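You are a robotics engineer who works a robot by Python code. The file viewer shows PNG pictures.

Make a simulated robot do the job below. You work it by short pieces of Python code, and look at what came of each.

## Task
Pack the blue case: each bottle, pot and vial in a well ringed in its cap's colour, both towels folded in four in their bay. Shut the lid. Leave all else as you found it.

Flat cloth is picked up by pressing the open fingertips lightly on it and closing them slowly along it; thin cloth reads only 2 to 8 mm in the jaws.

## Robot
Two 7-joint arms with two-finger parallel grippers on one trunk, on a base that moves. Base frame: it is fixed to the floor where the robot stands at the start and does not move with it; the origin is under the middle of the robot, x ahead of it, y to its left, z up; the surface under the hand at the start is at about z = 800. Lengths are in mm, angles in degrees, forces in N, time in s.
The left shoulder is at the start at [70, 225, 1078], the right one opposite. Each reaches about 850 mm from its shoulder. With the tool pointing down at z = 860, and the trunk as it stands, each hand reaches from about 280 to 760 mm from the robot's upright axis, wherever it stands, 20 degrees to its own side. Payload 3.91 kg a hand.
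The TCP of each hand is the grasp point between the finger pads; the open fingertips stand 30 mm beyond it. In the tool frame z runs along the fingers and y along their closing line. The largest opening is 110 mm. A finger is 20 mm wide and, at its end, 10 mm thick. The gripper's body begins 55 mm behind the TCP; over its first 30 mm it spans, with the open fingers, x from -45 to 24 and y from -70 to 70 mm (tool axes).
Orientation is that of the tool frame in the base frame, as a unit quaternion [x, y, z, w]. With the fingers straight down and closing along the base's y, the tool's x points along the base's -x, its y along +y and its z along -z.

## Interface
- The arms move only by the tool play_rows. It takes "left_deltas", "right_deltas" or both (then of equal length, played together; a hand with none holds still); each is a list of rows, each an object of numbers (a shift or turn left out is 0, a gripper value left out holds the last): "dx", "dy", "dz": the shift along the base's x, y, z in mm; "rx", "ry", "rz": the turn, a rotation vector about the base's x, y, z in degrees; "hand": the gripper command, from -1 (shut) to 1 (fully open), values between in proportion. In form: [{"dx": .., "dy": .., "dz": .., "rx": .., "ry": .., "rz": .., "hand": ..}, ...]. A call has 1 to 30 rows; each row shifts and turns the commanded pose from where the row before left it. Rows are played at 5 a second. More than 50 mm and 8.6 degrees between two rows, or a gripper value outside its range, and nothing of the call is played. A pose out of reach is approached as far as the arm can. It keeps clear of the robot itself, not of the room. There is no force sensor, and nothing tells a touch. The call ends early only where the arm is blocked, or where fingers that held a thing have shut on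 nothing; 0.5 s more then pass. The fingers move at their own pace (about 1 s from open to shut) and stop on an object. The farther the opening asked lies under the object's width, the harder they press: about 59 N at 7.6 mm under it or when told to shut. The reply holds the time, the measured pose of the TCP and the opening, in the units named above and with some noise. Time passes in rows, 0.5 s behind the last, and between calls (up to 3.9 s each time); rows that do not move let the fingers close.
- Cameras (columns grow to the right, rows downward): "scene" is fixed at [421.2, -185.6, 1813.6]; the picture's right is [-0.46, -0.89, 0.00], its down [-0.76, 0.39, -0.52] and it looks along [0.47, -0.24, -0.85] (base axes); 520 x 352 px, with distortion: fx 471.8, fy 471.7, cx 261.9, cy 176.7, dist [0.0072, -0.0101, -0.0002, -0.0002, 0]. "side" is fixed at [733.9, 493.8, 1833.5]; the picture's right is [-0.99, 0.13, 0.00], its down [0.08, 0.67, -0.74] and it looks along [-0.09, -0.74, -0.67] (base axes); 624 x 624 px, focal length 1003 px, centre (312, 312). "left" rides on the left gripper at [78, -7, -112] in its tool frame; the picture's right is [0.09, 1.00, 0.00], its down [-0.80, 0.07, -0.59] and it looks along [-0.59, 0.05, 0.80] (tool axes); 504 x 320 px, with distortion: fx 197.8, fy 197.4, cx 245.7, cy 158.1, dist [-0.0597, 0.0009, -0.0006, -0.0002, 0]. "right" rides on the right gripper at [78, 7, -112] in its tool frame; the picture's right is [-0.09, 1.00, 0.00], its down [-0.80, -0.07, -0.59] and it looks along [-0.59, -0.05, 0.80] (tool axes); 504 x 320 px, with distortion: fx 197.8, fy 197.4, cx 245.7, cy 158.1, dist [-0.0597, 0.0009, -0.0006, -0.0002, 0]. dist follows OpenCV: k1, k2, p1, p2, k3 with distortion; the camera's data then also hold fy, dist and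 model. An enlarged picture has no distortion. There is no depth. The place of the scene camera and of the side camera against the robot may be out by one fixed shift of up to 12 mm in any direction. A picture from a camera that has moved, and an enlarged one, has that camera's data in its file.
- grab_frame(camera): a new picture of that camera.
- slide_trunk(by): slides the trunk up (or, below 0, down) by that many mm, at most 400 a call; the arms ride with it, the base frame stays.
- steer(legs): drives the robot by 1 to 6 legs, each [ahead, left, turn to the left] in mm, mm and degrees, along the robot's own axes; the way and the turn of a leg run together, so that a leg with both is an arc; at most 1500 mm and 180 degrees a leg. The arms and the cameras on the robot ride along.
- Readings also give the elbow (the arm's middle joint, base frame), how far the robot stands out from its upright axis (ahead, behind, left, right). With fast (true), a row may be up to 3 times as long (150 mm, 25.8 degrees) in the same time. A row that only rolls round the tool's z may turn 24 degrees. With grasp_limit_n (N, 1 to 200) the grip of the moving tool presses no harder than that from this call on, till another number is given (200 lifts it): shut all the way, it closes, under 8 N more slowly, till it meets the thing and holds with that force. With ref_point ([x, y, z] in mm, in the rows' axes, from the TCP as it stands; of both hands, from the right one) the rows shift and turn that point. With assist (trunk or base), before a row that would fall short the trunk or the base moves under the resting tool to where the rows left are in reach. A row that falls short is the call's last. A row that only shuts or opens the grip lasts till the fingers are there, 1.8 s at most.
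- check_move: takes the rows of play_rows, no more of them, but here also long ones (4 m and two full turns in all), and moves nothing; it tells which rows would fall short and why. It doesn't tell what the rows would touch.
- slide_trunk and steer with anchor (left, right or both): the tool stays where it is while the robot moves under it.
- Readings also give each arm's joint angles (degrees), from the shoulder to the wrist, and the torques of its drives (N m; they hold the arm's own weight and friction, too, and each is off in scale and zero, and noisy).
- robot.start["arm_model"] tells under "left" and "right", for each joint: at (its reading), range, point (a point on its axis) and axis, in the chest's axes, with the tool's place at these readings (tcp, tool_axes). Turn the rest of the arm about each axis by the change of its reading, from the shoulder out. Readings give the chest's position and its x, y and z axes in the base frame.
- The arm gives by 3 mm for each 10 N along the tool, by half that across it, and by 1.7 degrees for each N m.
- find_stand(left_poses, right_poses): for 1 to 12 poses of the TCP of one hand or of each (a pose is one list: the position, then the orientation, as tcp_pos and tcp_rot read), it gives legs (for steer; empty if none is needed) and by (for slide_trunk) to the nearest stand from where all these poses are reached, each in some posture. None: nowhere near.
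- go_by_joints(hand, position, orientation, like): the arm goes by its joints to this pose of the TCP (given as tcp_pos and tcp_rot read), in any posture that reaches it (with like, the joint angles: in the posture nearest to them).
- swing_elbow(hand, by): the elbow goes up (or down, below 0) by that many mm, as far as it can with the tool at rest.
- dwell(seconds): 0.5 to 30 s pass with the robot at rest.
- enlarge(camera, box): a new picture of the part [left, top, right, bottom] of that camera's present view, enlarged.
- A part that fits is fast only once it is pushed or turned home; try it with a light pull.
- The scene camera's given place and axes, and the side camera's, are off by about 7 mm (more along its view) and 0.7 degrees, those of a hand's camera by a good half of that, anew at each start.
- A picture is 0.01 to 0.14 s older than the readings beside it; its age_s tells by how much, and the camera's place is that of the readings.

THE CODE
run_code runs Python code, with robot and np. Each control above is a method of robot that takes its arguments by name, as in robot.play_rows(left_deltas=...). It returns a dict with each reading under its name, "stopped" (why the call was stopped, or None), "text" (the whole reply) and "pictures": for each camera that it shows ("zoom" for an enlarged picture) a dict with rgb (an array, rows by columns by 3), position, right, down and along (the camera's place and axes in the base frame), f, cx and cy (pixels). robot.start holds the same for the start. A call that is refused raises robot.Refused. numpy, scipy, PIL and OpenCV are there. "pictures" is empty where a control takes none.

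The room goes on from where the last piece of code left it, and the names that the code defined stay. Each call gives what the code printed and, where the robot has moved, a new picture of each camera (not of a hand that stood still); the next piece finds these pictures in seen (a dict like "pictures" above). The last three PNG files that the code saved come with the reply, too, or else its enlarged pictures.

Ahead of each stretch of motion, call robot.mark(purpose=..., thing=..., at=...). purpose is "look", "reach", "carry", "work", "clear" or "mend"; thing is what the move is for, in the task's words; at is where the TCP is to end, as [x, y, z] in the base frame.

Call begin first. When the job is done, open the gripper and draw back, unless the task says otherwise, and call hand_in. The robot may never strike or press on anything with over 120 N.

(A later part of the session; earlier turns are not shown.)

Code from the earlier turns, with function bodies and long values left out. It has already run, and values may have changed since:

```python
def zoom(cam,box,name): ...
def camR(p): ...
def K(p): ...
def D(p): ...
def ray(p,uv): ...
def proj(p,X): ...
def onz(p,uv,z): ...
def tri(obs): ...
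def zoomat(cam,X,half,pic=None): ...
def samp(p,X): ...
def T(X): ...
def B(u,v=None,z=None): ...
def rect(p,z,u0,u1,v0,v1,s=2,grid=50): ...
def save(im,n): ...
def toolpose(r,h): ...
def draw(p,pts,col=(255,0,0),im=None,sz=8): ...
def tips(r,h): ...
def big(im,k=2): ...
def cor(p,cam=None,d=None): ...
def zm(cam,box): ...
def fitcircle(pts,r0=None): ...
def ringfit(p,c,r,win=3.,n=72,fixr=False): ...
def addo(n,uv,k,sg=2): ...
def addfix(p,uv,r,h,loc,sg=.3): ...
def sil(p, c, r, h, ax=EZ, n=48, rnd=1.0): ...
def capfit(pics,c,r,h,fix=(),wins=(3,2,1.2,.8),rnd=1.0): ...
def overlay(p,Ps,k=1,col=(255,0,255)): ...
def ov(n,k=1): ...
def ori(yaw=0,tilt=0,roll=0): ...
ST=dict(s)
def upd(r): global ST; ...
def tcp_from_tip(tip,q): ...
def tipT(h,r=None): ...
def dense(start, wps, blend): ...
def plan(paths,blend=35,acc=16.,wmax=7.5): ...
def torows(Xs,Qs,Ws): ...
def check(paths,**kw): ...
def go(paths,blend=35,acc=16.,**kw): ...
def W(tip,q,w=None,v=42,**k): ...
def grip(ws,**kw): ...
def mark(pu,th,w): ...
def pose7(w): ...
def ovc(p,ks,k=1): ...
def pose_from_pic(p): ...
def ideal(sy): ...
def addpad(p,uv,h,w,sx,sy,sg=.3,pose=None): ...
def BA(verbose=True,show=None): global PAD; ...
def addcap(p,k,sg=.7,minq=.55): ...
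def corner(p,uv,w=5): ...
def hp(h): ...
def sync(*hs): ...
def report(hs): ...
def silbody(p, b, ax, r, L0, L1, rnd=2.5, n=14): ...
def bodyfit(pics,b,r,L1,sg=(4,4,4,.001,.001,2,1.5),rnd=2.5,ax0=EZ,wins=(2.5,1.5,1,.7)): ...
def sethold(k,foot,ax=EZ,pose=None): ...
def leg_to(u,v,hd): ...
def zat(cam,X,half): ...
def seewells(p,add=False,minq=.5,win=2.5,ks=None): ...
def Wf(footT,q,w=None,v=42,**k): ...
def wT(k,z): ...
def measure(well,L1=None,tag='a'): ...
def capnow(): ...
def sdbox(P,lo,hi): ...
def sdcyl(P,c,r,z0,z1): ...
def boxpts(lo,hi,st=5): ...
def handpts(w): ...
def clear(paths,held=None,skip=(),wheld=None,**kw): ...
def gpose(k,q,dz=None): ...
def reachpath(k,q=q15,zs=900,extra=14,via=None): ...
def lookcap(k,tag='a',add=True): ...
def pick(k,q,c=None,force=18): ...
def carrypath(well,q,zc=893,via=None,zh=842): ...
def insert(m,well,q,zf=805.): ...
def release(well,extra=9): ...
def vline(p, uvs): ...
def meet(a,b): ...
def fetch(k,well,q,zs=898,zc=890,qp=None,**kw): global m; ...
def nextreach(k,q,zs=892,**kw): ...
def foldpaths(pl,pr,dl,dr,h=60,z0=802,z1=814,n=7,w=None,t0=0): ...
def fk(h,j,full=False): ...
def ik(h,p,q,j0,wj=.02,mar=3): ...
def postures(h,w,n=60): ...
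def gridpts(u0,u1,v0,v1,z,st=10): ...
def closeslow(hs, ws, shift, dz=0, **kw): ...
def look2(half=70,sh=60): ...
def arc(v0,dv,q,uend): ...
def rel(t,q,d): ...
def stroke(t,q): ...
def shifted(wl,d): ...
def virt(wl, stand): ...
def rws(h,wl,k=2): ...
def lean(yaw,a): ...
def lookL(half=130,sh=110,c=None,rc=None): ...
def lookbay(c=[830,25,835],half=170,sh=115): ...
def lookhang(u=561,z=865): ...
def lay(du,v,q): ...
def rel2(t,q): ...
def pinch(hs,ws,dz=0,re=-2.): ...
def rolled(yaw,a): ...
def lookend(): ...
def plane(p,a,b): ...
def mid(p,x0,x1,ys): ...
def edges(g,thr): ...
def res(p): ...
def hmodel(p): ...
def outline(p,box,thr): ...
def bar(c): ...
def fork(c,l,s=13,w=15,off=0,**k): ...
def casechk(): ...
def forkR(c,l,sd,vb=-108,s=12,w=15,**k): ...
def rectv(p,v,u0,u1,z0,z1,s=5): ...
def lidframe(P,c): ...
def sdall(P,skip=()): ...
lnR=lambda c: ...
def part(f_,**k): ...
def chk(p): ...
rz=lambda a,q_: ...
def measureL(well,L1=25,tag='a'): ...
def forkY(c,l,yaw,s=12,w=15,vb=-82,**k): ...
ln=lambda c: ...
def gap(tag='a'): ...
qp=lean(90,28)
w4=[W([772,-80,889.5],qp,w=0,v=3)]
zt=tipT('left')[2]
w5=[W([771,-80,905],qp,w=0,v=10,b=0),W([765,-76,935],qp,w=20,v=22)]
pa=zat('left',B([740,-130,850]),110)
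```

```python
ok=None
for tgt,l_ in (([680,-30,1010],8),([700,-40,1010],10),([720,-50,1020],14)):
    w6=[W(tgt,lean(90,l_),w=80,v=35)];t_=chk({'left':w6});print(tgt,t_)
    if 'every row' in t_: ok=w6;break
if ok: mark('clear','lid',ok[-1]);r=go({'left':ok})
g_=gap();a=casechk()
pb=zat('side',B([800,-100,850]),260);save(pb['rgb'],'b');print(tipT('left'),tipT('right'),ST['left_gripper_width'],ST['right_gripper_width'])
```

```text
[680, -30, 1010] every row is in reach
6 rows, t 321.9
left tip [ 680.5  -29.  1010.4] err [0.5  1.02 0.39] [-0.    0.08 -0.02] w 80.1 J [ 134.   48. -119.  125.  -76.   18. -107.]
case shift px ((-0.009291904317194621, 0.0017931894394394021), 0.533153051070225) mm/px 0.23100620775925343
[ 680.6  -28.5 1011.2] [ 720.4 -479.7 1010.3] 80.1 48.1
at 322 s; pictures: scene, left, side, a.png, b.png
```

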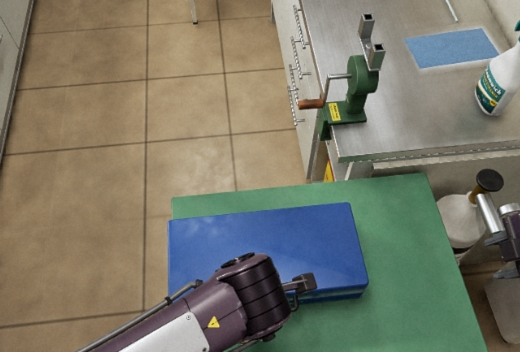

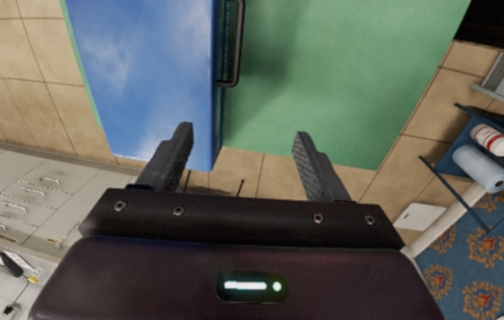

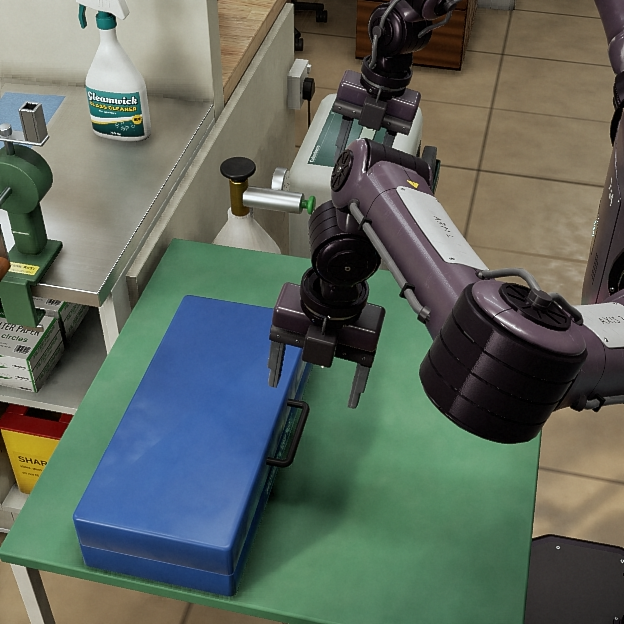

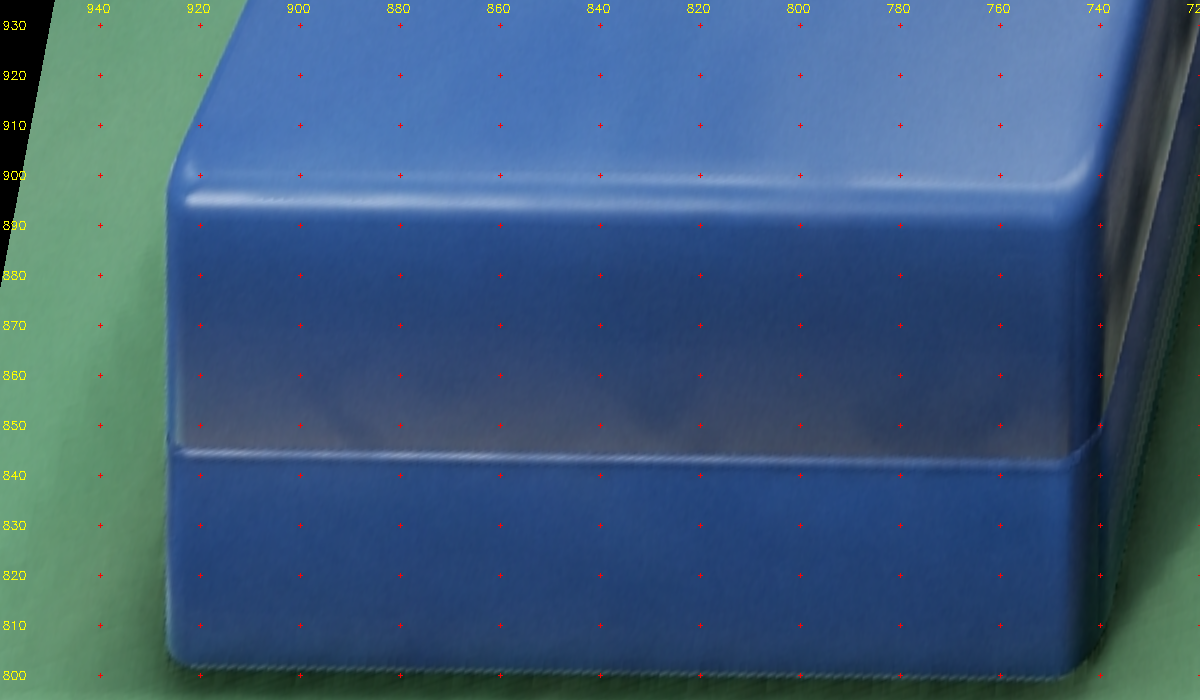

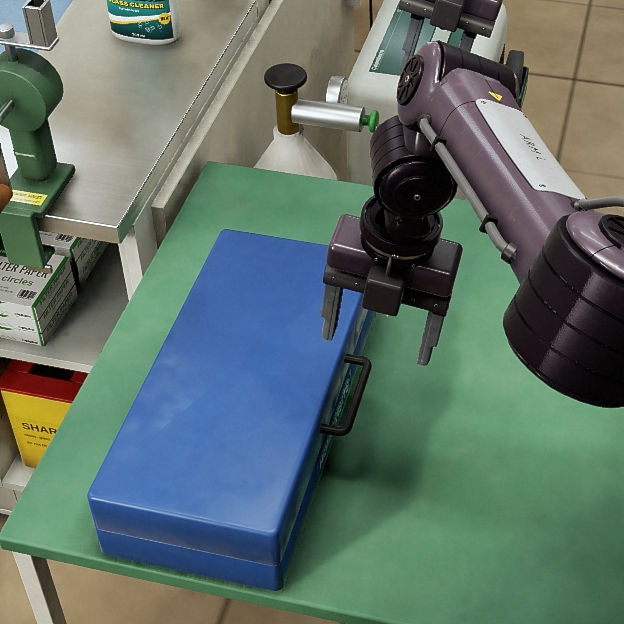

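Request:
hand_in()

```text
Handed in.
```

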